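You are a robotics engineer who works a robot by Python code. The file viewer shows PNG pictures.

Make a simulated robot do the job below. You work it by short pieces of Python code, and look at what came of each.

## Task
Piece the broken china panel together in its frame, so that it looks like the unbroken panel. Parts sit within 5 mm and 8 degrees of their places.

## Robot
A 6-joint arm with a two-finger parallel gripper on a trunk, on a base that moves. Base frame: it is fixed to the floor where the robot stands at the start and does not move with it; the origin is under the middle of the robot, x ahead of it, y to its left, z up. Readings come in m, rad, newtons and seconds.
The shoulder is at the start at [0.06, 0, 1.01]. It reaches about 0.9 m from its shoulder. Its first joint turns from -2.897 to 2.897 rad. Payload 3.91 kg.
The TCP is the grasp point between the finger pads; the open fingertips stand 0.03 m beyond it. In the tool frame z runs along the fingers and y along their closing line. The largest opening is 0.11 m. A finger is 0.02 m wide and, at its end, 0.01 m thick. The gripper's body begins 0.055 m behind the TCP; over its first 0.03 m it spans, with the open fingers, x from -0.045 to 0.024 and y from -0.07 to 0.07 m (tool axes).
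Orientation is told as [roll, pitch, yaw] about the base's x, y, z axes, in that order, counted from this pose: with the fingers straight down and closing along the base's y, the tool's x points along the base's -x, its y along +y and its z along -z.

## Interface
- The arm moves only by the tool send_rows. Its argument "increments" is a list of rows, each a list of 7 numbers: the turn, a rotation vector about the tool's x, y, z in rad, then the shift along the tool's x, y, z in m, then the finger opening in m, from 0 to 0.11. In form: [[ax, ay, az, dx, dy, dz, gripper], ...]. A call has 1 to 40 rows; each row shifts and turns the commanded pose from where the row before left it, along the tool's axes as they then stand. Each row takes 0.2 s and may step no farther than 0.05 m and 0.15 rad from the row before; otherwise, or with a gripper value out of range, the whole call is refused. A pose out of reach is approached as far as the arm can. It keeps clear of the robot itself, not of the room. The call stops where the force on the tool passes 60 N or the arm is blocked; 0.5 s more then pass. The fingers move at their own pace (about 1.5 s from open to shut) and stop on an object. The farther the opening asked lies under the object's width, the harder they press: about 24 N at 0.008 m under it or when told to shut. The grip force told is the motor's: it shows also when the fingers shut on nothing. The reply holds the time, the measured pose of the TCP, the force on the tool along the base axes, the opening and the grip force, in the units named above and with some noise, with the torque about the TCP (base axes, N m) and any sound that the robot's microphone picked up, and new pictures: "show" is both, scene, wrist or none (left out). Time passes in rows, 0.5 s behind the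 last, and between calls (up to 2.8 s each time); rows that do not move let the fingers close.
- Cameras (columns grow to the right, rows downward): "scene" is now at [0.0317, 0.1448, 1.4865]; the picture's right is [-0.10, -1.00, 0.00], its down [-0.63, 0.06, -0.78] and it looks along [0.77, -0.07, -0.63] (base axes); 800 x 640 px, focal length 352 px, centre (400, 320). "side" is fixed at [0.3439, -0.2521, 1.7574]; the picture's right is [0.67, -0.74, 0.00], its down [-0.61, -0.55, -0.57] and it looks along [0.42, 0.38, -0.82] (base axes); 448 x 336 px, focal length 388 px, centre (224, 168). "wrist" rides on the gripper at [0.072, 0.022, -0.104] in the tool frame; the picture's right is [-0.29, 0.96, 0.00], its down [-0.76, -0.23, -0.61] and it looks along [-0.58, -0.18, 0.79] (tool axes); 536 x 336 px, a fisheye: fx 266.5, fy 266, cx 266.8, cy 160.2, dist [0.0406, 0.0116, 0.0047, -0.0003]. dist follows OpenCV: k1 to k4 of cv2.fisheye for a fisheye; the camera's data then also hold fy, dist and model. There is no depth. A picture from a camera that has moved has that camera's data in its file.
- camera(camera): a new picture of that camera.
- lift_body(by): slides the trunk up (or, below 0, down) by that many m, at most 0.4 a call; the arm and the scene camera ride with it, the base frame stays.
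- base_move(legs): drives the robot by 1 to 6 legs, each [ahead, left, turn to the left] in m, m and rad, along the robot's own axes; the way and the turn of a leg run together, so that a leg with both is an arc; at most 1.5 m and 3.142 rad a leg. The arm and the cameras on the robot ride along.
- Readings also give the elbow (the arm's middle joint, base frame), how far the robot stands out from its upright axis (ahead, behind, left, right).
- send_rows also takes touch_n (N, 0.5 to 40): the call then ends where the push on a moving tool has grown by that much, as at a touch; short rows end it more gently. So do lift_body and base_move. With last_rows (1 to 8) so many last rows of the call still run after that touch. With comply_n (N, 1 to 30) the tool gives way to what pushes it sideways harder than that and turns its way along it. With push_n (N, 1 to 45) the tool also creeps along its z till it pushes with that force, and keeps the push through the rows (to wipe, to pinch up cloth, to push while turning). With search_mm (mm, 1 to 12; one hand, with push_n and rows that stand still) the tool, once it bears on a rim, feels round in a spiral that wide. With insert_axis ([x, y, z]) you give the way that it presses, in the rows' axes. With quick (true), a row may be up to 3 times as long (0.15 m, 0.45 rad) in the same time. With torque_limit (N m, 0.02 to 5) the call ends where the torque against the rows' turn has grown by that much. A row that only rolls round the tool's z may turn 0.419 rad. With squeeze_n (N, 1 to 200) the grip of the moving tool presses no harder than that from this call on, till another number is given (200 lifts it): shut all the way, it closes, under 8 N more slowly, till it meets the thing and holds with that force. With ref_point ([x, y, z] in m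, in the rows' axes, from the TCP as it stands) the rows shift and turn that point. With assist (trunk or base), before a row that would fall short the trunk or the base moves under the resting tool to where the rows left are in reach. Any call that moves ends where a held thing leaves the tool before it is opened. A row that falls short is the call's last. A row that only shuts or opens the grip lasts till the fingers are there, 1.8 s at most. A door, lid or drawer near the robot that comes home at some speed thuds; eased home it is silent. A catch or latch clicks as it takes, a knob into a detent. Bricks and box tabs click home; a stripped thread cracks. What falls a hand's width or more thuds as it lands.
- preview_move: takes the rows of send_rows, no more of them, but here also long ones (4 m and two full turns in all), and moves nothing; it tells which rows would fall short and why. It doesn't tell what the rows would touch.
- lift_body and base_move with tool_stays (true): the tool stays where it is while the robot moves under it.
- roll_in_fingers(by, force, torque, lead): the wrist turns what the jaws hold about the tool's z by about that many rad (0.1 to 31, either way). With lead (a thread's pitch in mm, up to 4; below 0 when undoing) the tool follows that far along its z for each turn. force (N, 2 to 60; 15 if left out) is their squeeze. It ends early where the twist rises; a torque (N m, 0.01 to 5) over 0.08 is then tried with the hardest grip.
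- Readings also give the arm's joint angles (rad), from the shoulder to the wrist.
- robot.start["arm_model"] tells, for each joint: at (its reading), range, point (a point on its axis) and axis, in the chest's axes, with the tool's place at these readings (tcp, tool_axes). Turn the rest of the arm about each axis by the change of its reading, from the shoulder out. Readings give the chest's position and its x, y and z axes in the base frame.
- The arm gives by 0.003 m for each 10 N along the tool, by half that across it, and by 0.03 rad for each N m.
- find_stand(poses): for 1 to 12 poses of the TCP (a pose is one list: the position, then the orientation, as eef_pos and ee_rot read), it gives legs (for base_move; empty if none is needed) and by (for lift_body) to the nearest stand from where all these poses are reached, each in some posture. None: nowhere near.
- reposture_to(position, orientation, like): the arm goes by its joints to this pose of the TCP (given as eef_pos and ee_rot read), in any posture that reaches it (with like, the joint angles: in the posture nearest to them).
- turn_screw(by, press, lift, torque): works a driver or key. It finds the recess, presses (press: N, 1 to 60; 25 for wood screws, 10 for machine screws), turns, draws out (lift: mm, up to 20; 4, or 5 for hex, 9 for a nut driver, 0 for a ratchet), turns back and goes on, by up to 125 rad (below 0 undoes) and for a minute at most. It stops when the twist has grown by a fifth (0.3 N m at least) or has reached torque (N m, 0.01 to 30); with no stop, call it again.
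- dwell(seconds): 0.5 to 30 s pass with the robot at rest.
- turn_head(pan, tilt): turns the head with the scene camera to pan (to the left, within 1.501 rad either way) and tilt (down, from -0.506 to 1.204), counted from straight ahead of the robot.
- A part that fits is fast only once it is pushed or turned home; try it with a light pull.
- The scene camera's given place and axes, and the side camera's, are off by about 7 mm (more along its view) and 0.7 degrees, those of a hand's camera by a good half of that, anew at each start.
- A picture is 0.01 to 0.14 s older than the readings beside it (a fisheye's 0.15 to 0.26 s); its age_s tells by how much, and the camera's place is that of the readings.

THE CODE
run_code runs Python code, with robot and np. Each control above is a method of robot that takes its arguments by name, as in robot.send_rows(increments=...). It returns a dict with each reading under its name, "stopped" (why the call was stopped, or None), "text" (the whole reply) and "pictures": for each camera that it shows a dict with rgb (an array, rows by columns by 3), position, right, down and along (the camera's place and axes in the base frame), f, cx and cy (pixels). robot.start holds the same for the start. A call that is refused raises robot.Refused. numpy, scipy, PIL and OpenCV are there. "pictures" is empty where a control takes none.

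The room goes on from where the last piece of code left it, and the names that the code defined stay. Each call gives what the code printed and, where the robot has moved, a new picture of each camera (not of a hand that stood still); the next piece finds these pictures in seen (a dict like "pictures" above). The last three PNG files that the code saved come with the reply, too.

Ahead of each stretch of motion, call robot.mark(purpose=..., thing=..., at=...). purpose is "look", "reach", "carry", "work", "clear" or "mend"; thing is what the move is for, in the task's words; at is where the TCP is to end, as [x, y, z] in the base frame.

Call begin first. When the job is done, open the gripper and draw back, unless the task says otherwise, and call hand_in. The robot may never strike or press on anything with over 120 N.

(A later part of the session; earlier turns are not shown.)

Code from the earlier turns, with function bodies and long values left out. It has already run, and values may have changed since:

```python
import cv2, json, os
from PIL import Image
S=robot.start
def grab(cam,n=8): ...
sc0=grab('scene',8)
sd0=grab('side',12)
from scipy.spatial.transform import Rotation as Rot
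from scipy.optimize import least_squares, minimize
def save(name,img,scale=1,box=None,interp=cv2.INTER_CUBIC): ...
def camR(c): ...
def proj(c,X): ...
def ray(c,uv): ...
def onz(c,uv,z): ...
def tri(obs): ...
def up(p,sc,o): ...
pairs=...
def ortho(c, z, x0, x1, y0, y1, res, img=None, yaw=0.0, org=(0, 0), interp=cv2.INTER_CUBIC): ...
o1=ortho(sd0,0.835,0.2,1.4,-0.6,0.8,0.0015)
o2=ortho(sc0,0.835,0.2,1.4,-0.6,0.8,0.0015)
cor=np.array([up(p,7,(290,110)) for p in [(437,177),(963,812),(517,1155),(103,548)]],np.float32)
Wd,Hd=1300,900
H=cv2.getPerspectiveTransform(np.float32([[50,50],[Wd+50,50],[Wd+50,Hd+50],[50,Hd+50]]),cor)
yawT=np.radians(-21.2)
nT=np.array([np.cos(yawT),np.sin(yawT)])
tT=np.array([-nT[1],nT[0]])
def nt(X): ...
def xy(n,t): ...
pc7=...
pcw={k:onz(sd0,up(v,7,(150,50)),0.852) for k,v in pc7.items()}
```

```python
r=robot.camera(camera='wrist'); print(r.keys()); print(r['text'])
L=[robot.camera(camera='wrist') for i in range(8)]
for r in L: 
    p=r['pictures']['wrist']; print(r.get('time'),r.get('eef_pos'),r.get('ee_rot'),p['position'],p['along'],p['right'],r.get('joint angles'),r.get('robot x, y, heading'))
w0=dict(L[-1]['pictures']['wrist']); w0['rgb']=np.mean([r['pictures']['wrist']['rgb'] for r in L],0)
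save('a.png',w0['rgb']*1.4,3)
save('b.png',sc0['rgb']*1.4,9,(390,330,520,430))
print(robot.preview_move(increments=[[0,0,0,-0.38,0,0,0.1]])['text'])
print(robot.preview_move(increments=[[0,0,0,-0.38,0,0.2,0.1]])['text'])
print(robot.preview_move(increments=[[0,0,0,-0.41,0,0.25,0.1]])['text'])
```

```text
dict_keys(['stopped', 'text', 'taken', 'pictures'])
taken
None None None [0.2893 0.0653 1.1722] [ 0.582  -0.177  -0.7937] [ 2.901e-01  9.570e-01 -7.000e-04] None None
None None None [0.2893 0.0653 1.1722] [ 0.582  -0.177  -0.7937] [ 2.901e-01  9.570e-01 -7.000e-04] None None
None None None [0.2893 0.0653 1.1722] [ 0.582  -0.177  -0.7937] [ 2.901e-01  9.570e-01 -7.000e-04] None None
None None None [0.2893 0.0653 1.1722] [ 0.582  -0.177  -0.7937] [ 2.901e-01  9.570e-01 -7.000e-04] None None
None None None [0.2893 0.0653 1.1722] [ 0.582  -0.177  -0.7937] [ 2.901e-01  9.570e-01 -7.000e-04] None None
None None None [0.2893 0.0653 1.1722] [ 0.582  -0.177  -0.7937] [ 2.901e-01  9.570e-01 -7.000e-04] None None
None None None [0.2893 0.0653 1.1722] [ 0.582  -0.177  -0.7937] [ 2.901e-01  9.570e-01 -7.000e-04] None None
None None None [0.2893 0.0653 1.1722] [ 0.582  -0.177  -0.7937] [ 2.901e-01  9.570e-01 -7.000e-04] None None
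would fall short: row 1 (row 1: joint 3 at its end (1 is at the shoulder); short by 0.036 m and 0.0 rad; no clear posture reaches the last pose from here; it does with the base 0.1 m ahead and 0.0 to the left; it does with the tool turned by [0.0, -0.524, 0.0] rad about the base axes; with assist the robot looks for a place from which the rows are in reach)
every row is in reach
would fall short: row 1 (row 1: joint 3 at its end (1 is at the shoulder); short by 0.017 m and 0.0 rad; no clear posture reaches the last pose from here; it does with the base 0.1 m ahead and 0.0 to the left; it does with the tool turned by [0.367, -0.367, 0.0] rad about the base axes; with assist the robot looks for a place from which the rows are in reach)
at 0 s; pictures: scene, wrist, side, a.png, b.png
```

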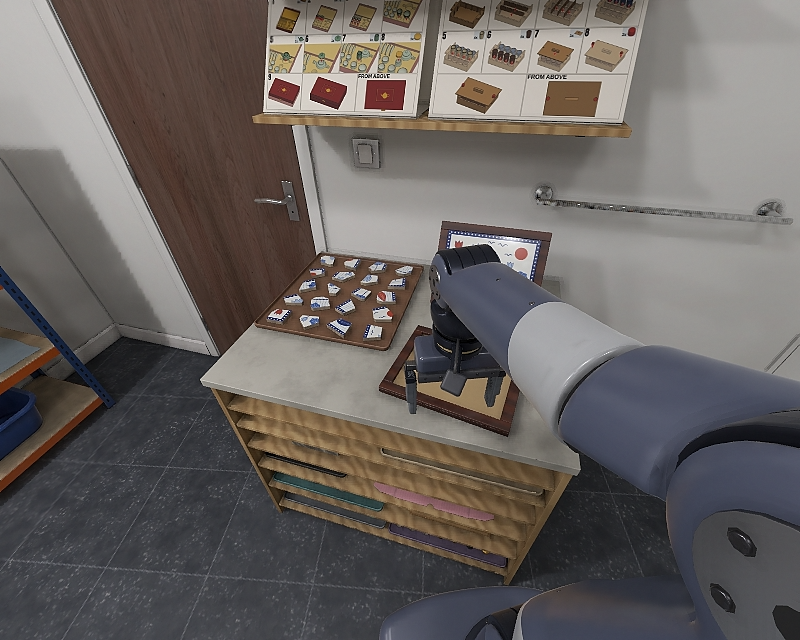

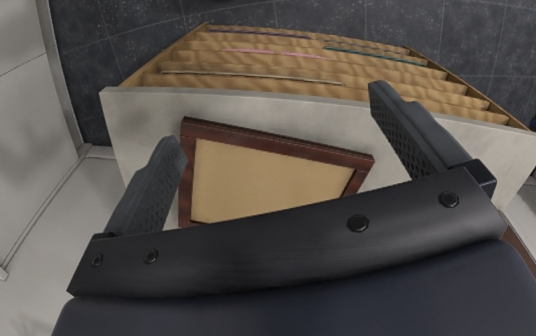

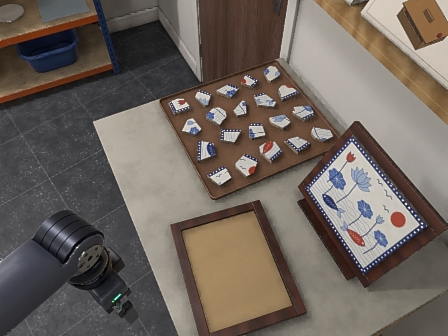

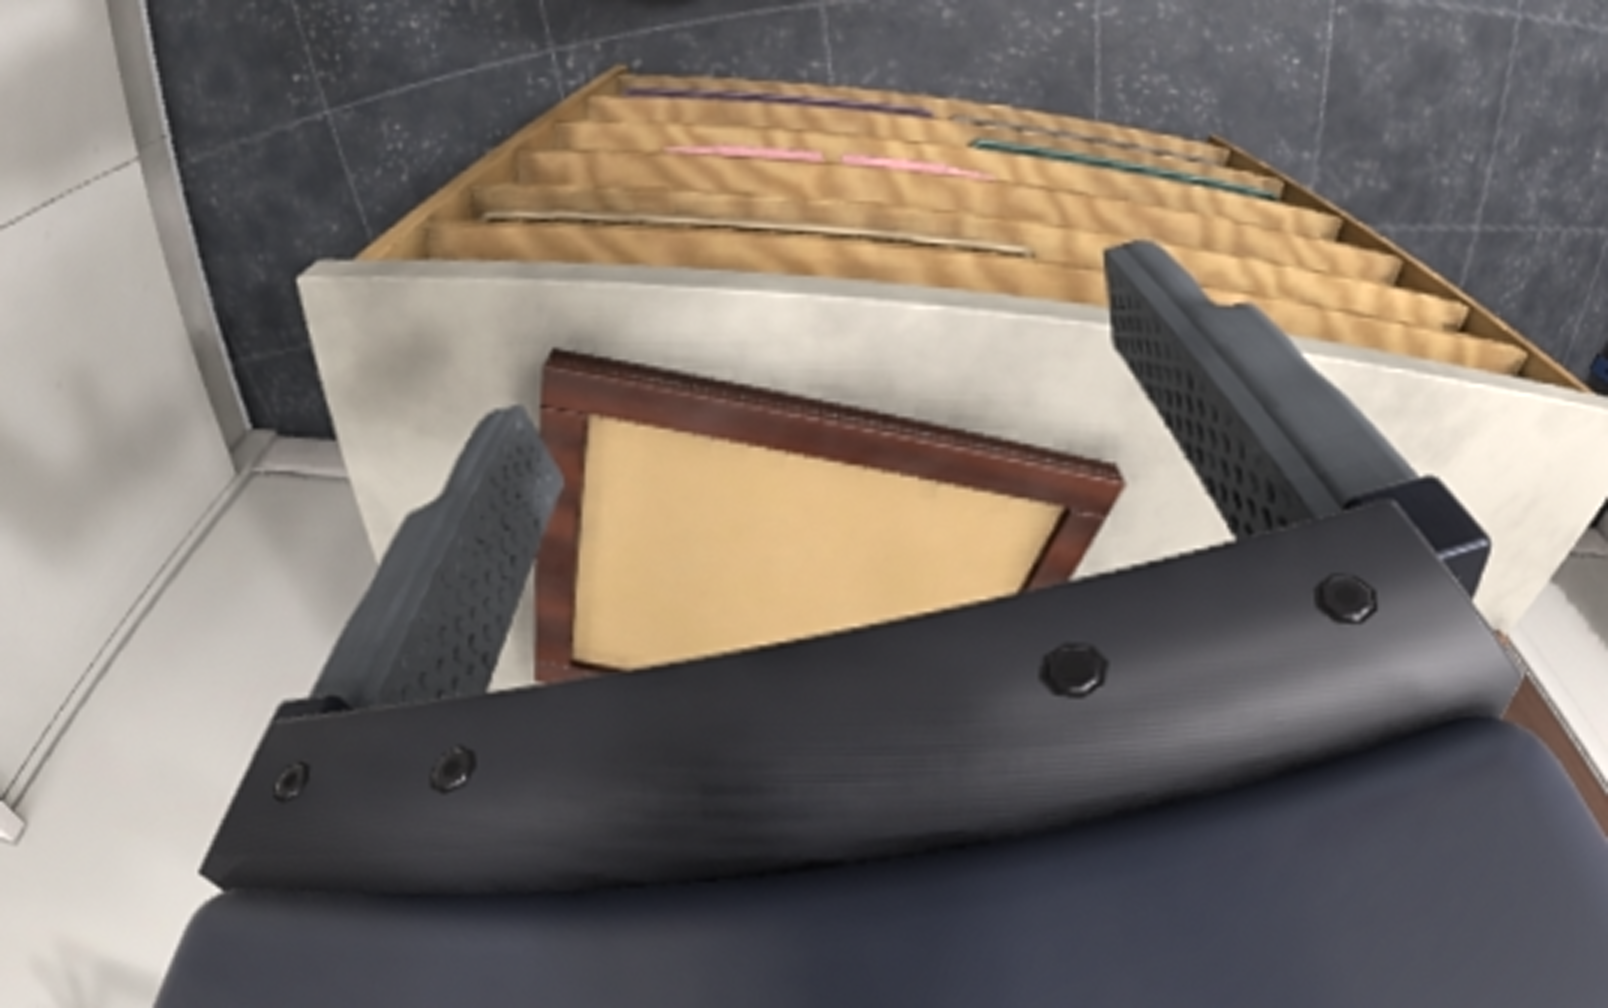

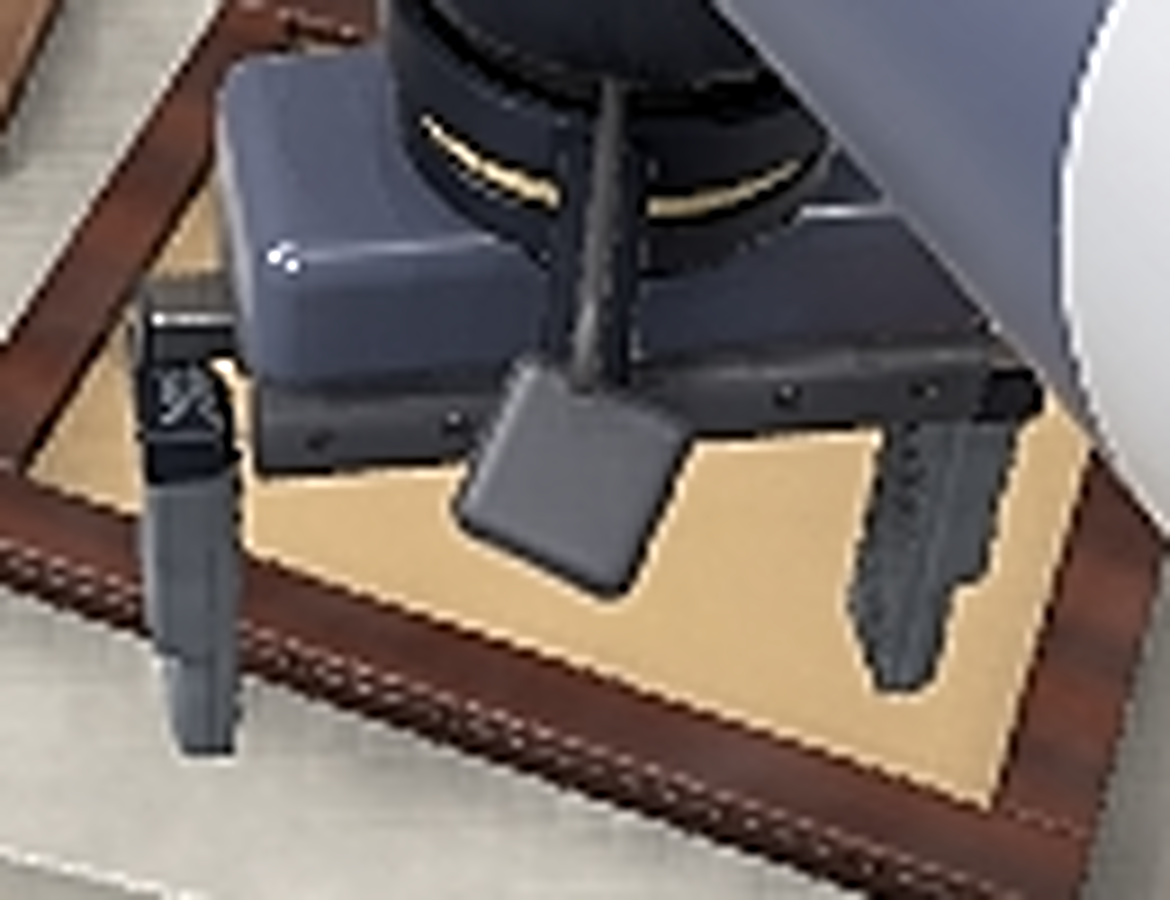

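```python
for k,(a,b) in {'foot R':((508,585),(623,68)),'foot L':((280,511),(1213,138)),'top R':((579,470),(299,277)),}.items():
    X,e=tri([(sc0,np.array(a,float)),(w0,up(b,3,(0,0)))]); print(k,X,nt(X),e,nt(onz(w0,up(b,3,(0,0)),0 if 'foot' in k else 0.835)))
for k,(a,b,c) in {'in near-left':((611,733),(1068,506),(166,761)),'in near right':((1043,876),(589,414),(278,1174))}.items():
    A=(sc0,up(a,4,(240,200)));B=(w0,up(b,3,(0,0)));C=(sd0,up(c,4,(140,40)))
    for o in ([A,B],[B,C],[A,B,C]):
        X,e=tri(o); print(k,X,nt(X),e)
for p in [(400,610),(430,595),(470,589),(520,587)]:
    print([np.round(onz(sc0,p,z)[:2],3) for z in (0.1,0.2,0.3)])
save('a.png',sc0['rgb']*1.5,3,(180,350,640,640))
```

```text
foot R [ 0.36500194 -0.24579209 -0.00721038] [ 0.429 -0.097] [array([-6.01, -0.23]), array([-4.63,  0.93])] [ 0.424 -0.075]
foot L [0.63146919 0.52952708 0.14793764] [0.397 0.722] [array([-1.23, -3.02]), array([-1.75, -2.18])] [0.427 0.814]
top R [ 0.34688348 -0.23915716  0.8112851 ] [ 0.41  -0.098] [array([-1.62,  2.39]), array([-1.71,  3.07])] [ 0.394 -0.076]
in near-left [0.52280663 0.11362487 0.91531155] [0.446 0.295] [array([ 0.02, -0.22]), array([-0.02, -0.36])]
in near-left [0.59518578 0.12834328 0.83650739] [0.508 0.335] [array([-0.05, -0.02]), array([-0.01, -0.03])]
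in near-left [0.58635618 0.11959587 0.84763265] [0.503 0.324] [array([-4.23, -1.66]), array([-3.9 ,  1.52]), array([-0.52,  2.5 ])]
in near right [ 0.48761965 -0.1259587   0.79762182] [0.5   0.059] [array([-1.91,  2.18]), array([-2.18,  3.19])]
in near right [ 0.46185883 -0.09956687  0.83797026] [0.467 0.074] [array([-0.08, -0.07]), array([ 0.02, -0.08])]
in near right [ 0.45944497 -0.10317164  0.84641628] [0.466 0.07 ] [array([-4.16,  0.68]), array([-4.09,  2.31]), array([0.32, 1.11])]
[array([0.308, 0.118]), array([0.288, 0.12 ]), array([0.269, 0.122])]
[array([0.337, 0.019]), array([0.315, 0.028]), array([0.293, 0.037])]
[array([ 0.34 , -0.112]), array([ 0.318, -0.093]), array([ 0.295, -0.075])]
[array([ 0.33 , -0.274]), array([ 0.308, -0.244]), array([ 0.287, -0.213])]
at 0 s; pictures: a.png
```

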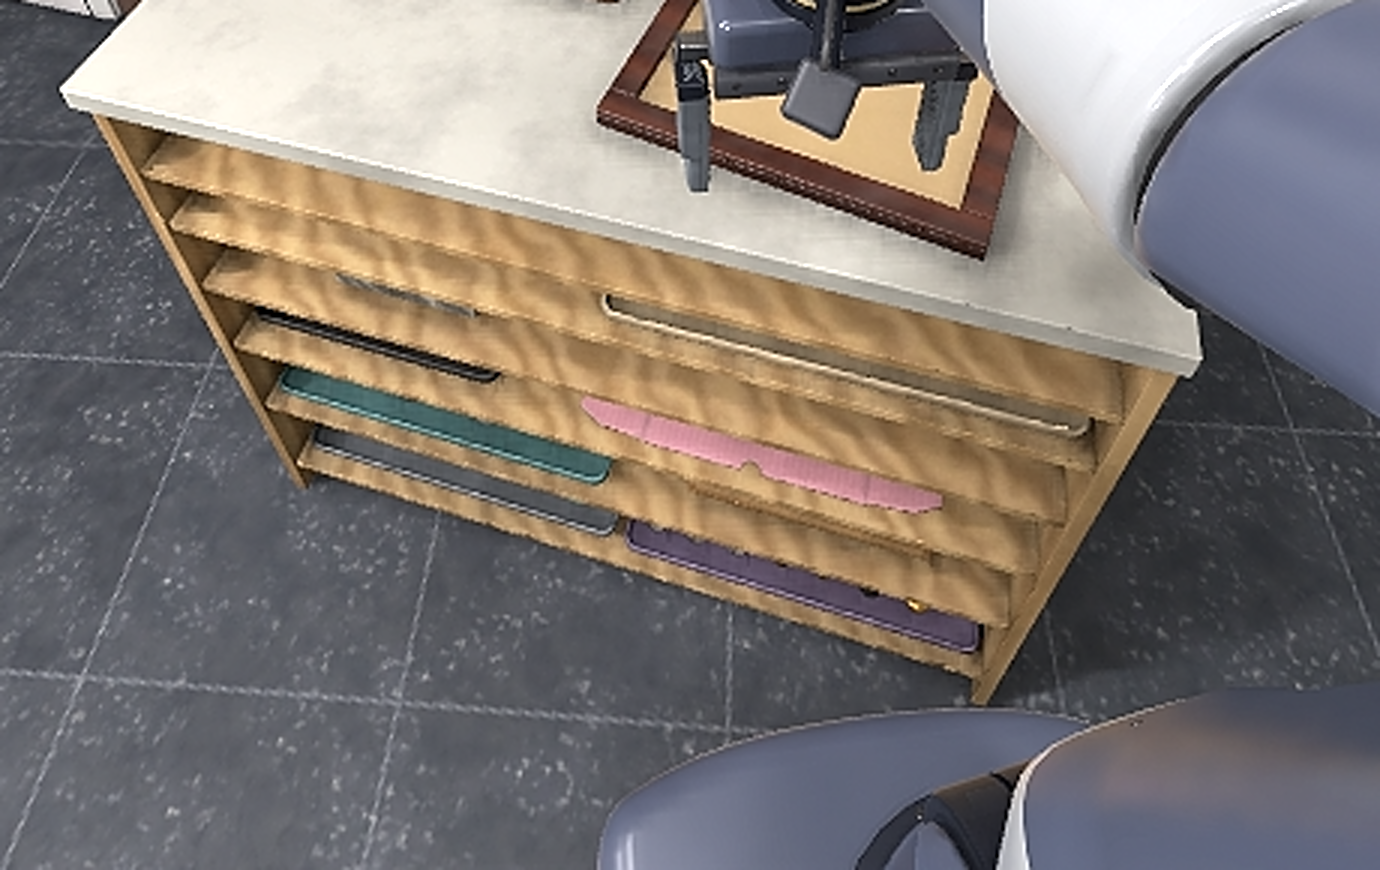

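```python
def adj(c,p):
    d=dict(c); R=camR(c)@Rot.from_rotvec(p[:3]).as_matrix()
    d['right'],d['down'],d['along']=R[:,0],R[:,1],R[:,2]; d['position']=c['position']+camR(c)@p[3:6]; return d
obs=[]
for k,(a,b) in pairs.items(): obs.append((k,{0:up(a,7,(250,240)),1:up(b,7,(150,50))}))
for k,(a,b) in {'frame far-left':((714,502),(476,640)),'ref TL':((836,119),(851,378)),'ref TR':((1205,160),(1153,746)),'ref sun':((1125,215),(1032,718)),'ref tulip':((876,178),(843,470))}.items():
    obs.append((k,{0:up(a,4,(240,200)),1:up(b,4,(140,40))}))
for k,(a,b,c) in {'in near-left':((611,733),(1068,506),(166,761)),'in near right':((1043,876),(589,414),(278,1174)),'frame near-left':((557,742),(1123,482),(122,738))}.items():
    obs.append((k,{0:up(a,4,(240,200)),2:up(b,3,(0,0)),1:up(c,4,(140,40))}))
obs.append(('top L',{0:up((62,92),3,(180,350)),1:up((279,366),3,(0,0))}))
obs.append(('top R',{0:up((1202,358),3,(180,350)),2:up((299,277),3,(0,0))}))
obs.append(('foot R',{0:up((985,703),3,(180,350)),2:up((623,68),3,(0,0))}))
obs.append(('foot L',{0:up((305,489),3,(180,350)),2:up((1213,138),3,(0,0))}))
obs.append(('door foot',{0:np.array([219.,356]),1:up((606,246),3,(0,0))}))
obs.append(('corner',{0:np.array([121.,337]),1:up((476,61),3,(0,0))}))
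obs.append(('rack',{0:np.array([112.,406]),1:up((350,222),3,(0,0))}))
obs.append(('handleplate',{0:up((297,392),3,(200,90)),1:up((838,47),3,(0,0))}))
cams=[sc0,sd0,w0]
X0=np.array([tri([(cams[i],uv) for i,uv in o.items()])[0] for k,o in obs])
def res(p):
    cs=[adj(cams[i],p[6*i:6*i+6]) for i in range(3)]; X=p[18:].reshape(-1,3); r=[]
    for (k,o),x in zip(obs,X):
        for i,uv in o.items(): r+=list((proj(cs[i],x)-uv)/0.4)
        if k in('foot R','foot L','door foot','corner','rack'): r.append(x[2]/0.004)
    r+=list((X[:9,2]-X[:9,2].mean())/0.001)
    for i,s in enumerate((1,1,.55)): r+=list(p[6*i:6*i+3]/(0.008*s))+list(p[6*i+3:6*i+6]/(np.array([.005,.005,.008])*s))
    return np.array(r)
so=least_squares(res,np.r_[np.zeros(18),X0.ravel()],loss='soft_l1'); print(so.cost,np.round(so.x[:18].reshape(3,6),4))
for (k,o),x in zip(obs,so.x[18:].reshape(-1,3)): print(k,nt(x),round(x[2],3))
dsc,dsd=so.x[:6].copy(),so.x[6:12].copy()
sc1,sd1=adj(sc0,dsc),adj(sd0,dsd)
def onn(c,uv,n):
    d=ray(c,uv); s=(n-c['position'][:2]@nT)/(d[:2]@nT); X=c['position']+s*d; return np.r_[nt(X),round(X[2],3)]
for n in (0.85,0.9,0.95,1.0):
    print(n,'shelf front bottom: scene',onn(sc1,up((160,98),3,(200,90)),n),onn(sc1,up((1290,140),3,(200,90)),n),'side',onn(sd1,up((945,0),3,(0,0)),n),onn(sd1,up((1343,342),3,(0,0)),n))
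print('switch',onn(sc1,(367,154),1.11),'handle',onn(sc1,(255,200),1.06),onn(sc1,(290,197),1.11))
```

```text
16.644488665147158 [[ 0.0022 -0.0152  0.0165 -0.0002  0.0003 -0.0087]
 [ 0.      0.0049 -0.0032 -0.005   0.0021  0.004 ]
 [ 0.0044 -0.0039 -0.0032 -0.0003  0.0021  0.0014]]
tulip inner corner [0.658 0.725] 0.841
tulip [0.685 0.749] 0.842
leaf [0.67  0.622] 0.842
corner inner [0.752 0.577] 0.841
corner2 inner [0.92  0.423] 0.842
redfish [0.844 0.47 ] 0.841
sun [0.761 0.415] 0.841
far blue [1.004 0.754] 0.842
bird [0.667 0.44 ] 0.842
frame far-left [0.731 0.321] 0.839
ref TL [0.946 0.283] 1.042
ref TR [0.938 0.022] 1.041
ref sun [0.918 0.069] 1.004
ref tulip [0.924 0.247] 1.009
in near-left [0.508 0.332] 0.836
in near right [0.467 0.073] 0.84
frame near-left [0.489 0.359] 0.838
top L [0.405 0.812] 0.819
top R [ 0.399 -0.084] 0.826
foot R [ 0.422 -0.083] -0.0
foot L [0.423 0.806] -0.001
door foot [1.128 1.649] -0.001
corner [1.113 2.392] -0.0
rack [0.66  1.957] 0.001
handleplate [1.13 0.9 ] 0.933
0.85 shelf front bottom: scene [0.85  0.79  1.325] [ 0.85  -0.083  1.322] side [0.85  0.406 1.345] [0.85  0.083 1.355]
0.9 shelf front bottom: scene [0.9   0.827 1.315] [ 0.9   -0.096  1.313] side [0.9   0.464 1.299] [0.9   0.105 1.311]
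0.95 shelf front bottom: scene [0.95  0.864 1.306] [ 0.95  -0.109  1.303] side [0.95  0.522 1.253] [0.95  0.126 1.266]
1.0 shelf front bottom: scene [1.    0.9   1.296] [ 1.    -0.122  1.293] side [1.    0.58  1.207] [1.    0.148 1.221]
switch [1.11  0.585 1.195] handle [1.06  1.02  1.029] [1.11  0.903 1.032]
at 0 s; pictures: none, as the robot has not moved
```

```python
AM=S['arm_model']; q0=np.array(AM['at']); PT=np.array(AM['point']); AX=np.array(AM['axis']); QR=np.array(AM['range'])
R0=np.diag([-1.,1,-1])
def Rof(e): return Rot.from_euler('xyz',e).as_matrix()@R0
def eul(R): return Rot.from_matrix(R@R0).as_euler('xyz')
def Rz(a): return Rot.from_euler('z',a).as_matrix()
def fk(q):
    R=np.eye(3);p=np.zeros(3);pts=[]
    for i in range(7):
        pts.append(R@PT[i]+p)
        if i==2: continue
        Ri=Rot.from_rotvec(AX[i]/np.linalg.norm(AX[i])*(q[i]-q0[i])).as_matrix()
        p=p+R@(PT[i]-Ri@PT[i]); R=R@Ri
    return R@np.array(AM['tcp'])+p, R@np.array(AM['tool_axes']).T, np.array(pts)
def ik(p,R,base,cz,qs):
    # base=(x,y,heading)
    Rb=Rz(base[2]); pc=Rb.T@(np.array(p)-[base[0],base[1],cz]); Rc=Rb.T@R
    idx=[0,1,3,4,5,6]
    def f(x):
        q=np.zeros(7);q[idx]=x; a,b,_=fk(q)
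        return np.r_[(a-pc)*3,Rot.from_matrix(b@Rc.T).as_rotvec()]
    s=least_squares(f,np.clip(np.array(qs)[idx],QR[idx,0]+1e-3,QR[idx,1]-1e-3),bounds=(QR[idx,0],QR[idx,1]))
    q=np.zeros(7);q[idx]=s.x
    pts=fk(q)[2]@Rb.T+[base[0],base[1],cz]
    return q,np.linalg.norm(s.fun),pts
def shelf_clear(pts):
    seg=np.r_[np.linspace(pts[1],pts[3],15),np.linspace(pts[3],pts[5],15)]
    a=np.c_[seg[:,:2]@nT,seg[:,:2]@tT,seg[:,2]]
    lo=np.array([0.88,-0.11,1.305]);hi=np.array([1.2,0.83,1.9])
    return np.linalg.norm(np.maximum(0,np.maximum(lo-a,a-hi)),axis=1).min()
LOG=[]
ST=dict(r=S)
def note_r(r,tag=''):
    ST['r']=r; LOG.append((tag,{k:v for k,v in r.items() if k!='pictures'}))
    return r
def brief(r):
    print('t',r['time'],'stop',r['stopped'],'pos',r['eef_pos'],'rot',r['ee_rot'],'F',r['ft_force'],'gap',r['finger_gap'],'grip',r['grip_force'],'q',r['joint angles'])
def leg_to(b,tx,ty,th):
    d=Rz(b[2])[:2,:2].T@np.array([tx-b[0],ty-b[1]]); a=th-b[2]
    if abs(a)>1e-4:
        V=np.array([[np.sin(a),-(1-np.cos(a))],[1-np.cos(a),np.sin(a)]])/a; d=np.linalg.solve(V,d)
    return [float(d[0]),float(d[1]),float(a)]
def legs_via(b,wps):
    L=[];b=np.array(b,float)
    for n,t,h in wps:
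        x,y=xy(n,t); L.append(leg_to(b,x,y,yawT+h)); b=np.array([x,y,yawT+h])
    return L
legs=legs_via([0,0,0],[(0.06,0.80,0),(0.42,1.165,-np.pi/2),(0.66,1.16,-np.pi/2)])
print(np.round(legs,3))
bx,by=xy(0.66,1.16); hd=yawT-np.pi/2
end=np.array([bx,by,1.068])+Rz(hd)@np.array([0.3612,0.0426,0])
robot.mark(purpose='reach',thing='far shards of the china panel on the tray',at=[float(v) for v in end])
r=note_r(robot.base_move(legs=legs),'to left'); print(r['text'])
print(nt(np.array(r['robot x, y, heading'])),np.degrees(r['robot x, y, heading'][2]-yawT))
```

```text
[[ 0.207  0.78  -0.37 ]
 [-0.004  0.569 -1.571]
 [ 0.005  0.24   0.   ]]
time: 9.5
eef_pos: [0.9637, 0.5023, 1.0675]
ee_rot: [0.001, 0.0, -1.904]
ft_force: [-0.6, -0.1, 0.3]
ft_torque: [-0.02, 0.0, 0.01]
finger_gap: 0.11
grip_force: 0.0
joint angles: [-0.136, 0.035, 0.0, 1.752, 0.0, 1.354, 0.138]
elbow: [1.0249, 0.8178, 1.3731]
trunk travel left (down, up): [-0.45, 0.14]
robot x, y, heading: [1.0394, 0.8608, -1.905]
stands out: [0.407, 0.296, 0.296, 0.296]
chest position: [1.0409, 0.8574, 1.0096]
chest axes: [[-0.3274, -0.9449, -0.0002], [0.9449, -0.3274, 0.0], [0.0, -0.0002, 1.0]]
head pan, tilt: [-0.096, 0.684]
cut short: leg 2
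[0.658 1.178] -87.94845997242182
at 9 s; pictures: scene, wrist, side
```

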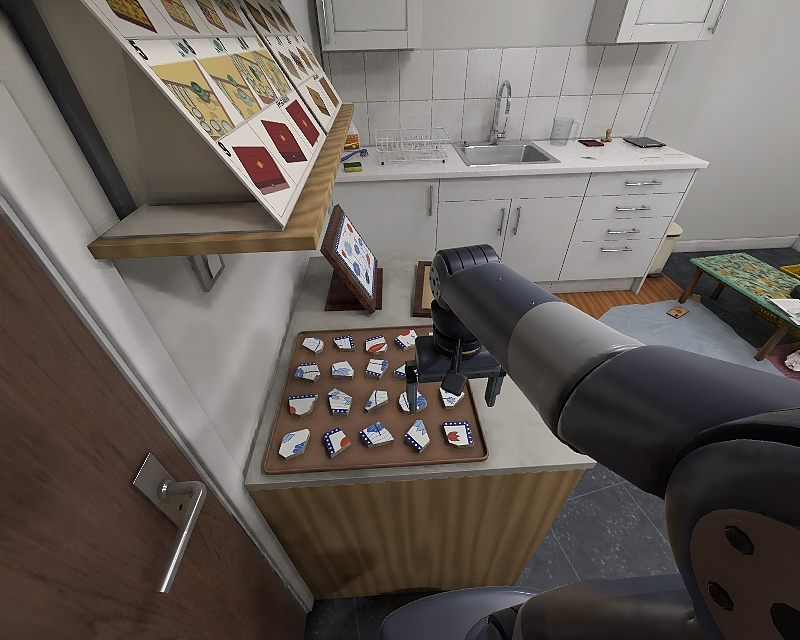

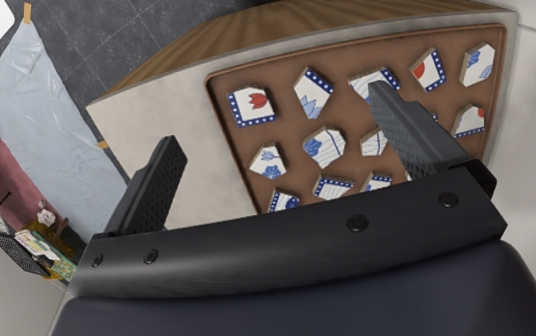

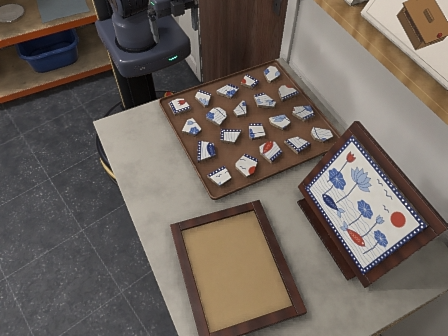

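```python
print(r['stopped'], r['pictures'].keys())
VIEWS={}
def look(name,n=4,cam='wrist'):
    d=grab(cam,n); d.pop('all'); rr=ST['r']
    d['eef']=np.array(rr['eef_pos']); d['rot']=np.array(rr['ee_rot']); d['gap']=rr['finger_gap']; d['q']=np.array(rr['joint angles'])
    VIEWS[name]=d; return d
w0['eef']=np.array(S['eef_pos']); w0['rot']=np.array(S['ee_rot']); w0['gap']=0.11; VIEWS['w0']=w0
w1=look('w1'); sc2=look('sc2',4,'scene'); sd2=look('sd2',8,'side')
for w in (w0,w1):
    R=Rof(w['rot']); print(R.T@(w['position']-w['eef']), np.round(R.T@camR(w),4).T)
print(sc2['position'],sc2['along'])
save('a.png',w1['rgb']*1.2,4,(190,10,536,230))
save('b.png',sc2['rgb']*1.2,6,(255,320,495,485))
c=adj(sc2,dsc)
for p in [(88,248),(318,237),(352,103)]: print(nt(onz(c,p,1.335)))
```

```text
None dict_keys(['scene'])
[ 0.0719      0.02280419 -0.10417725] [[-0.2901  0.957   0.0017]
 [-0.7597 -0.2292 -0.6086]
 [-0.582  -0.1778  0.7935]]
[ 0.07183627  0.02085035 -0.1049792 ] [[-0.2907  0.9568  0.001 ]
 [-0.7599 -0.2302 -0.6079]
 [-0.5814 -0.1774  0.794 ]]
[1.1674 0.7796 1.4866] [-0.3225 -0.7049 -0.6317]
[1.1   0.824]
[0.874 0.823]
[ 0.884 -0.083]
at 9 s; pictures: a.png, b.png
```

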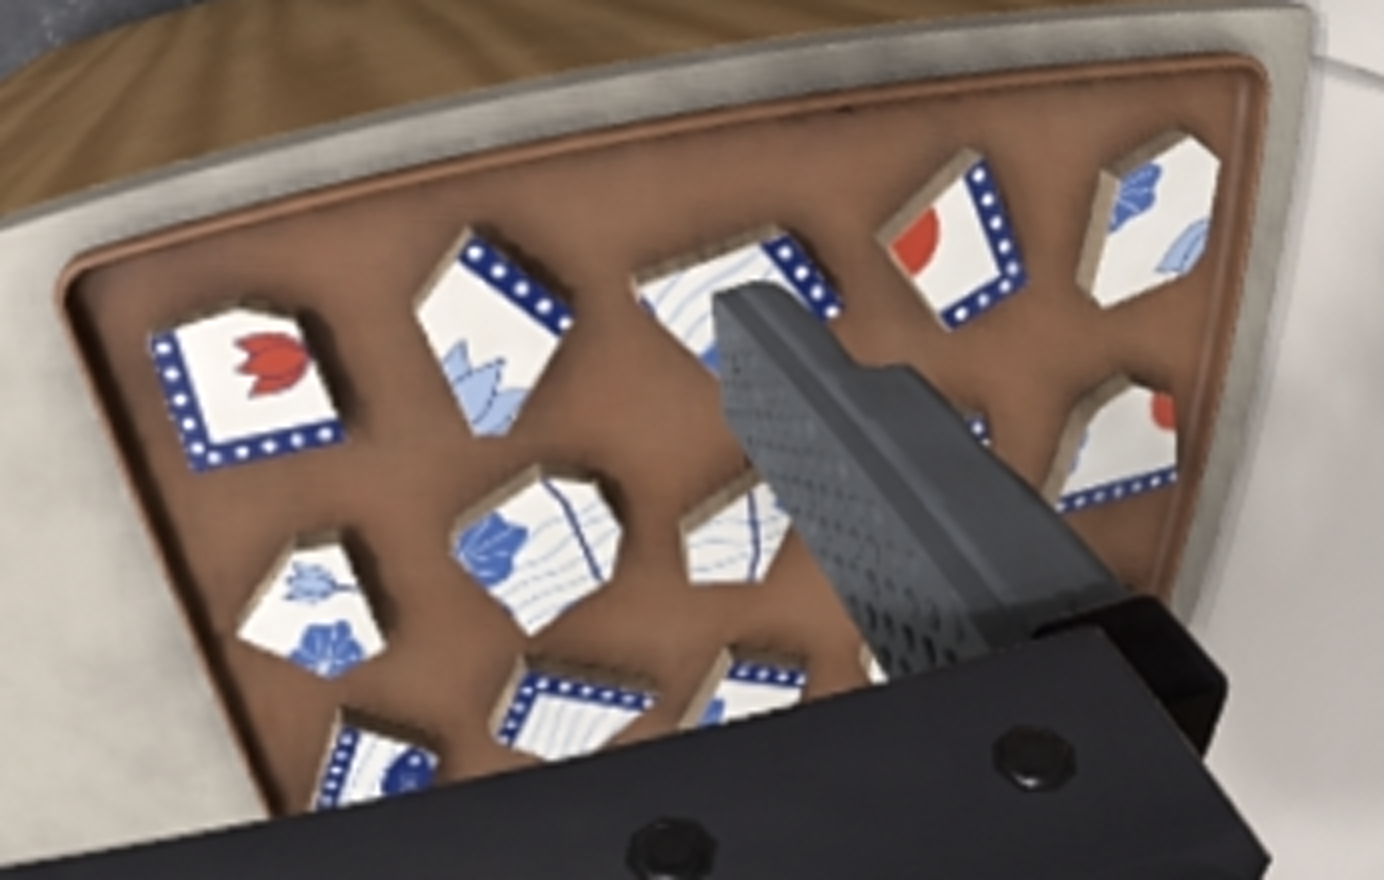

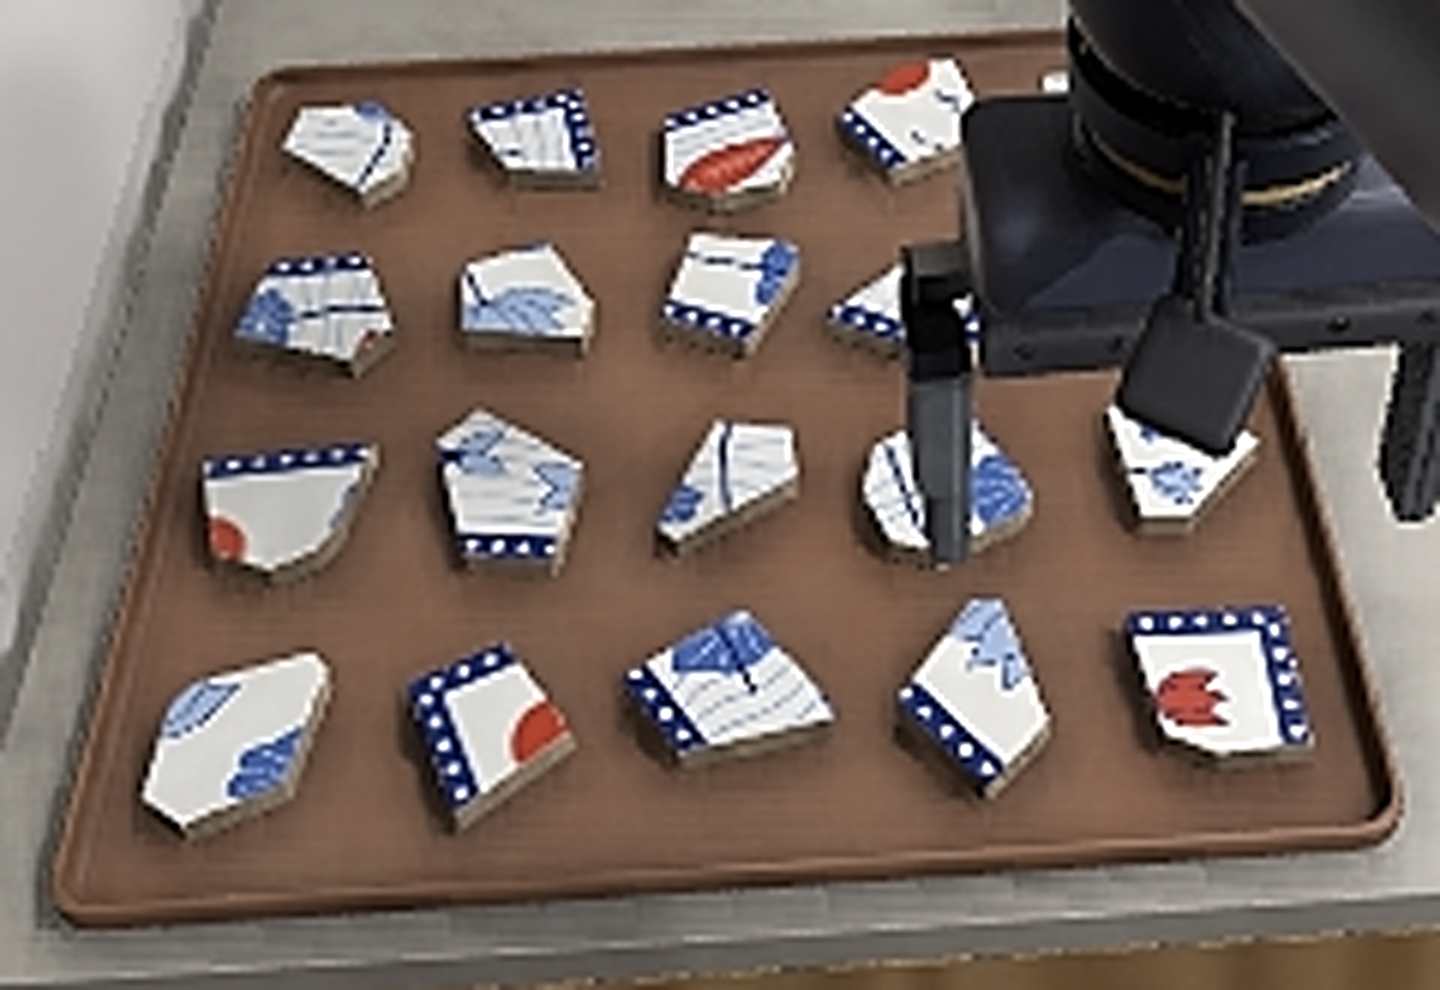

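```python
# camera-in-tool as told (averaged over the readings)
def cam_in_tool():
    ps=[];Rs=[]
    for w in VIEWS.values():
        if w.get('model')!='fisheye' or 'eef' not in w: continue
        R=Rof(w['rot']); ps.append(R.T@(w['position']-w['eef'])); Rs.append(R.T@camR(w))
    return np.mean(ps,0),Rot.from_matrix(Rs).mean().as_matrix(),np.std(ps,0),len(ps)
PC,RC,_,_=cam_in_tool(); print(PC,RC.T)
def wcam(p,R,PC_=None,RC_=None):
    d={k:w0[k] for k in('f','fy','cx','cy','dist','model')}
    Rc=R@(RC if RC_ is None else RC_); d['position']=np.array(p)+R@(PC if PC_ is None else PC_); d['right'],d['down'],d['along']=Rc.T; return d
def boxpts(x,y,z,n=6):
    return np.array([[a,b,c] for a in np.linspace(*x,n) for b in np.linspace(*y,n) for c in np.linspace(*z,n)])
CT=wcam(np.zeros(3),np.eye(3))
def selfmask(gap,grow=4,ct=None):
    ct=ct or CT
    m=np.zeros((336,536),np.uint8)
    for s in (1,-1):
        for bx_ in [((-.0105,.0105),(gap/2,gap/2+.009),(-0.06,0.03)),((-.0105,.0105),(gap/2,gap/2+.016),(-0.06,0.003)),((-.012,.012),(gap/2,gap/2+.022),(-0.07,-0.04))]:
            p=boxpts(*bx_); p[:,1]*=s
            cv2.fillConvexPoly(m,cv2.convexHull(np.round(proj(ct,p)).astype(np.int32)),1)
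    cv2.fillPoly(m,[np.array([[40,336],[66,290],[92,238],[165,229],[260,212],[360,192],[465,166],[508,225],[536,262],[536,336]])],1)
    return cv2.dilate(m,np.ones((2*grow+1,2*grow+1),np.uint8))>0 if grow else m>0
im=cv2.resize(w1['rgb']*1.3,None,fx=3,fy=3,interpolation=cv2.INTER_CUBIC)
cs,_=cv2.findContours(selfmask(0.11,0).astype(np.uint8),cv2.RETR_LIST,cv2.CHAIN_APPROX_NONE)
cv2.drawContours(im,[c*3+1 for c in cs],-1,(0,255,0),1); save('a.png',im)
ZT=0.841
pcw={k:onz(sd1,up(v,7,(150,50)),ZT) for k,v in pc7.items()}
M11=selfmask(0.11,4)
circ=np.array([[np.cos(a),np.sin(a),0] for a in np.linspace(0,2*np.pi,12,endpoint=False)])*0.031
def quality(c):
    out=np.zeros(20)
    P_=np.array([pcw[k] for k in range(20)])
    uv=proj(c,P_[:,None]+circ[None]); u=np.round(uv).astype(int)
    ok=(u[...,0]>2)&(u[...,0]<533)&(u[...,1]>2)&(u[...,1]<333)
    ok&=~M11[np.clip(u[...,1],0,335),np.clip(u[...,0],0,535)]
    d=P_-c['position']; dist=np.linalg.norm(d,axis=1); cs_=-d[:,2]/dist
    return np.where(ok.all(1),266/dist/1000*cs_,0)   # px per mm in the worst direction
rng=np.random.default_rng(0); cand=[]
for i in range(6000):
    n,t=rng.uniform(0.68,0.99),rng.uniform(0.42,0.76); z=rng.uniform(0.93,1.04); yw=hd+rng.uniform(-0.5,0.5); tl=rng.uniform(0,0.4)
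    R=Rz(yw)@Rof([0,tl,0]); p=np.r_[xy(n,t),z]
    cand.append(((n,t,z,yw-hd,tl),quality(wcam(p,R))))
Q=np.array([c[1] for c in cand]); base_q=quality(w1); print(np.round(base_q,2))
def score(b): return np.sum(np.minimum(b,1.1)**0.5,axis=-1)+5*np.min(b,axis=-1)
for K in (3,4):
    best=None
    for rep in range(30):
        sel=list(rng.integers(0,len(Q),K))
        for it in range(4):
            for j in range(K):
                o=np.max([base_q]+[Q[s] for i,s in enumerate(sel) if i!=j],0); sel[j]=int(np.argmax(score(np.maximum(Q,o))))
        b=np.max([base_q]+[Q[s] for s in sel],0)
        if best is None or score(b)>best[0]: best=(score(b),list(sel),b)
    print(K,np.round(best[2],2))
    for s in best[1]: print(np.round(cand[s][0],3),np.nonzero(Q[s])[0])
```

```text
[ 0.07186814  0.02182727 -0.10457823] [[-0.29037946  0.95691069  0.00130728]
 [-0.75978318 -0.22972916 -0.60823847]
 [-0.58172957 -0.17761321  0.79375327]]
[0.65 0.66 0.   0.52 0.42 0.5  0.52 0.   0.   0.35 0.   0.   0.   0.
 0.   0.   0.   0.   0.   0.  ]
3 [0.65 0.66 0.85 1.04 1.03 0.85 0.57 0.61 0.88 0.87 0.84 0.99 0.92 0.81
 0.89 0.66 0.74 0.61 0.73 0.79]
[ 0.987  0.51   1.021 -0.327  0.235] [ 0  1  5  6  7 13 14 17 18 19]
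[ 0.743  0.544  0.991 -0.247  0.112] [ 5 10 11 12 15 16 18 19]
[0.968 0.692 0.974 0.358 0.183] [ 0  1  2  3  4  5  6  8  9 10]
4 [0.79 1.04 1.12 0.94 0.68 0.8  1.15 1.23 0.99 0.68 0.92 0.85 0.83 1.03
 1.16 0.95 1.1  1.   0.93 1.04]
[0.809 0.624 0.935 0.078 0.052] [ 5  6  7  8  9 11 12]
[0.989 0.484 0.947 0.012 0.306] [ 6 10 11 12 13 14 15 18 19]
[0.815 0.699 0.96  0.19  0.171] [0 1 2 3 4 6 7]
[ 0.73   0.45   0.956 -0.372  0.317] [10 15 16 17]
at 9 s; pictures: a.png
```

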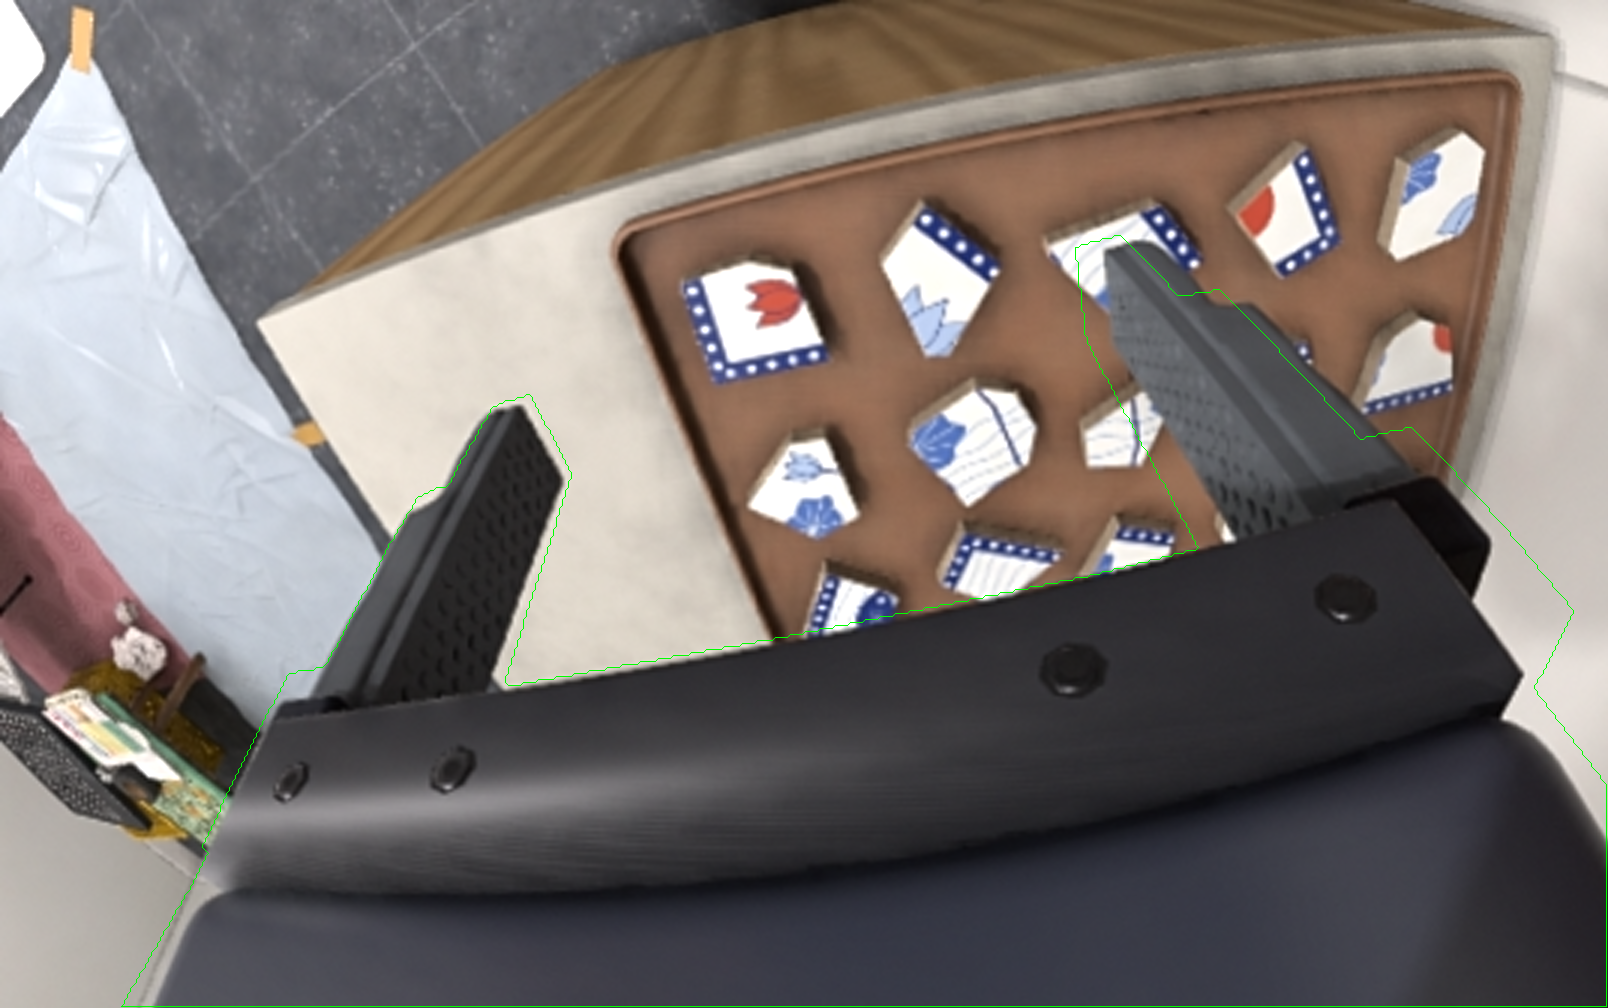

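```python
def base_now():
    r=ST['r']; cp=r['chest position']; ax=np.array(r['chest axes'])
    return np.array([cp[0],cp[1],np.arctan2(ax[0][1],ax[0][0])]),cp[2]
b,cz=base_now(); sh=np.r_[b[:2],cz]+Rz(b[2])@[0.06,0,0]
M11=selfmask(0.11,4)
cand=[]
while len(cand)<8000:
    n,t=rng.uniform(0.68,0.96),rng.uniform(0.44,0.76); z=rng.uniform(0.93,1.0); yw=hd+rng.uniform(-0.4,0.5); tl=rng.uniform(0,0.3)
    R=Rz(yw)@Rof([0,tl,0]); p=np.r_[xy(n,t),z]
    if np.linalg.norm(p-0.205*R[:,2]-sh)>0.675: continue
    cand.append(((n,t,z,yw-hd,tl),quality(wcam(p,R))))
Q=np.array([c[1] for c in cand])
for K in (3,4):
    best=None
    for rep in range(40):
        sel=list(rng.integers(0,len(Q),K))
        for it in range(4):
            for j in range(K):
                o=np.max([base_q]+[Q[s] for i,s in enumerate(sel) if i!=j],0); sel[j]=int(np.argmax(score(np.maximum(Q,o))))
        bq=np.max([base_q]+[Q[s] for s in sel],0)
        if best is None or score(bq)>best[0]: best=(score(bq),list(sel),bq)
    print(K,np.round(best[2],2))
    for s in best[1]:
        n,t,z,yw,tl=cand[s][0]; q,e,pts=ik(np.r_[xy(n,t),z],Rz(yw+hd)@Rof([0,tl,0]),b,cz,ST['r']['joint angles'])
        print(np.round(cand[s][0],3),np.nonzero(Q[s])[0],round(e,4),round(shelf_clear(pts),3))
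```

```text
3 [0.65 0.66 0.91 1.16 1.11 0.51 0.74 0.98 0.89 0.86 0.84 0.97 0.9  0.94
 0.86 0.7  0.78 0.63 0.62 0.48]
[ 0.895  0.578  0.973 -0.215  0.015] [ 0  5  6  7 12 13 14 17] 0.0 0.098
[0.958 0.701 0.953 0.267 0.1  ] [1 2 3 4 5 6 8 9] 0.0 0.065
[ 0.745  0.525  0.999 -0.138  0.157] [10 11 12 15 16 18 19] 0.0 0.173
4 [0.83 1.08 1.14 0.93 0.66 0.66 0.94 0.88 1.04 0.99 1.   1.06 1.24 0.82
 0.79 0.81 0.97 1.   0.69 0.66]
[0.955 0.609 0.98  0.364 0.072] [ 5  6  7  8  9 10 11 13 14 15] 0.0 0.079
[ 0.823  0.517  0.935 -0.221  0.217] [ 5 11 12 17 19] 0.0 0.181
[0.803 0.7   0.95  0.162 0.284] [0 1 2 3 4 6] 0.0 0.134
[ 0.74   0.489  0.95  -0.222  0.027] [10 15 16 18] 0.0 0.202
at 9 s; pictures: none, as the robot has not moved
```

```python
from scipy.spatial.transform import Slerp
def pose_from_cam(c):
    R=camR(c)@RC.T; return c['position']-R@PC,R
def cur():
    return pose_from_cam(robot.camera(camera='wrist')['pictures']['wrist'])
def rows_from(poses,gaps):
    rows=[]
    for (p0,Ra),(p1,Rb),g in zip(poses[:-1],poses[1:],gaps):
        rows.append([float(v) for v in np.r_[Rot.from_matrix(Ra.T@Rb).as_rotvec(),Ra.T@(p1-p0),g]])
    return rows
def plan(p0,Ra,pts,Rb,g0,g1=None,vmax=0.04,wmax=0.13,rv=None,nmin=2,rot_span=(0,1),g_span=(0,1)):
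    # smooth path: a Bezier curve through the control points pts (the last is the goal)
    C=np.array([p0]+[np.array(p,float) for p in pts]); u=np.linspace(0,1,400)
    B=np.repeat(C[None],len(u),0)
    while B.shape[1]>1: B=B[:,:-1]*(1-u[:,None,None])+B[:,1:]*u[:,None,None]
    B=B[:,0]; s=np.r_[0,np.cumsum(np.linalg.norm(np.diff(B,axis=0),axis=1))]
    if rv is None: rv=Rot.from_matrix(Rb@Ra.T).as_rotvec()
    g1=g0 if g1 is None else g1
    for N in range(nmin,200):
        x=np.linspace(0,1,N+1); v=np.minimum(1,np.minimum((x[:-1]+.5/N),1-(x[:-1]+.5/N))/0.22); f=np.r_[0,np.cumsum(v)]/v.sum()
        fr=np.clip((f-rot_span[0])/(rot_span[1]-rot_span[0]),0,1)
        if np.diff(f).max()*s[-1]<=vmax and np.diff(fr).max()*np.linalg.norm(rv)<=wmax: break
    if s[-1]>1e-9: Pp=np.stack([np.interp(f*s[-1],s,B[:,i]) for i in range(3)],1)
    else: Pp=np.repeat(C[:1],N+1,0)
    poses=[(Pp[i],Rot.from_rotvec(rv*fr[i]).as_matrix()@Ra) for i in range(N+1)]
    gaps=[g1 if x[i+1]>=g_span[0] else g0 for i in range(N)]
    return poses,gaps
def send(rows,tag='',**kw):
    r=note_r(robot.send_rows(increments=rows,**kw),tag)
    extra=[l for l in r['text'].split('\n') if l.split(':')[0] not in('time','eef_pos','ee_rot','ft_force','ft_torque','finger_gap','grip_force','joint angles','elbow','trunk travel left (down, up)','robot x, y, heading','stands out','chest position','chest axes','head pan, tilt')]
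    brief(r)
    if extra: print('  ',extra)
    return r
ST['g']=0.11
def move(pts,Rb,g=None,tag='',send_kw={},start=None,**kw):
    p0,Ra=start or cur()
    if np.ndim(pts)==1: pts=[pts]
    poses,gaps=plan(p0,Ra,pts,Rb,ST['g'],g,**kw); rows=rows_from(poses,gaps)
    if g is not None: ST['g']=g
    r=send(rows,tag,**send_kw)
    p,R=cur(); print('   rows',len(rows),'err mm',np.round((p-poses[-1][0])*1000,2),'deg',np.round(np.degrees(Rot.from_matrix(R@poses[-1][1].T).as_rotvec()),2))
    return r
def mark(purpose,thing,at): robot.mark(purpose=purpose,thing=thing,at=[round(float(v),4) for v in at])
SV=[(0.803,0.70,0.95,0.162,0.284),(0.74,0.489,0.95,-0.222,0.027),(0.835,0.52,0.935,-0.15,0.217),(0.94,0.605,0.965,0.33,0.08)]
n,t,z,yw,tl=SV[0]; p=np.r_[xy(n,t),z]
mark('look','outlines of the shards on the tray',p)
move(p,Rz(yw+hd)@Rof([0,tl,0]),tag='survey0'); wa=look('wa')
save('a.png',wa['rgb']*1.2,3,(0,0,536,240))
```

```text
t 11.8 stop None pos [0.9975, 0.3597, 0.9488] rot [-0.002, 0.283, -1.778] F [-0.6, 0.4, 0.1] gap 0.11 grip 0.0 q [-0.26, 0.67, 0.0, 1.333, 0.035, 1.415, 0.124]
   ["joints allow a turn about the tool's z of: [2.793, -3.142]"]
   rows 6 err mm [-3.56 -0.22 -3.17] deg [-0.19  0.08  0.11]
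at 12 s; pictures: scene, wrist, side, a.png
```

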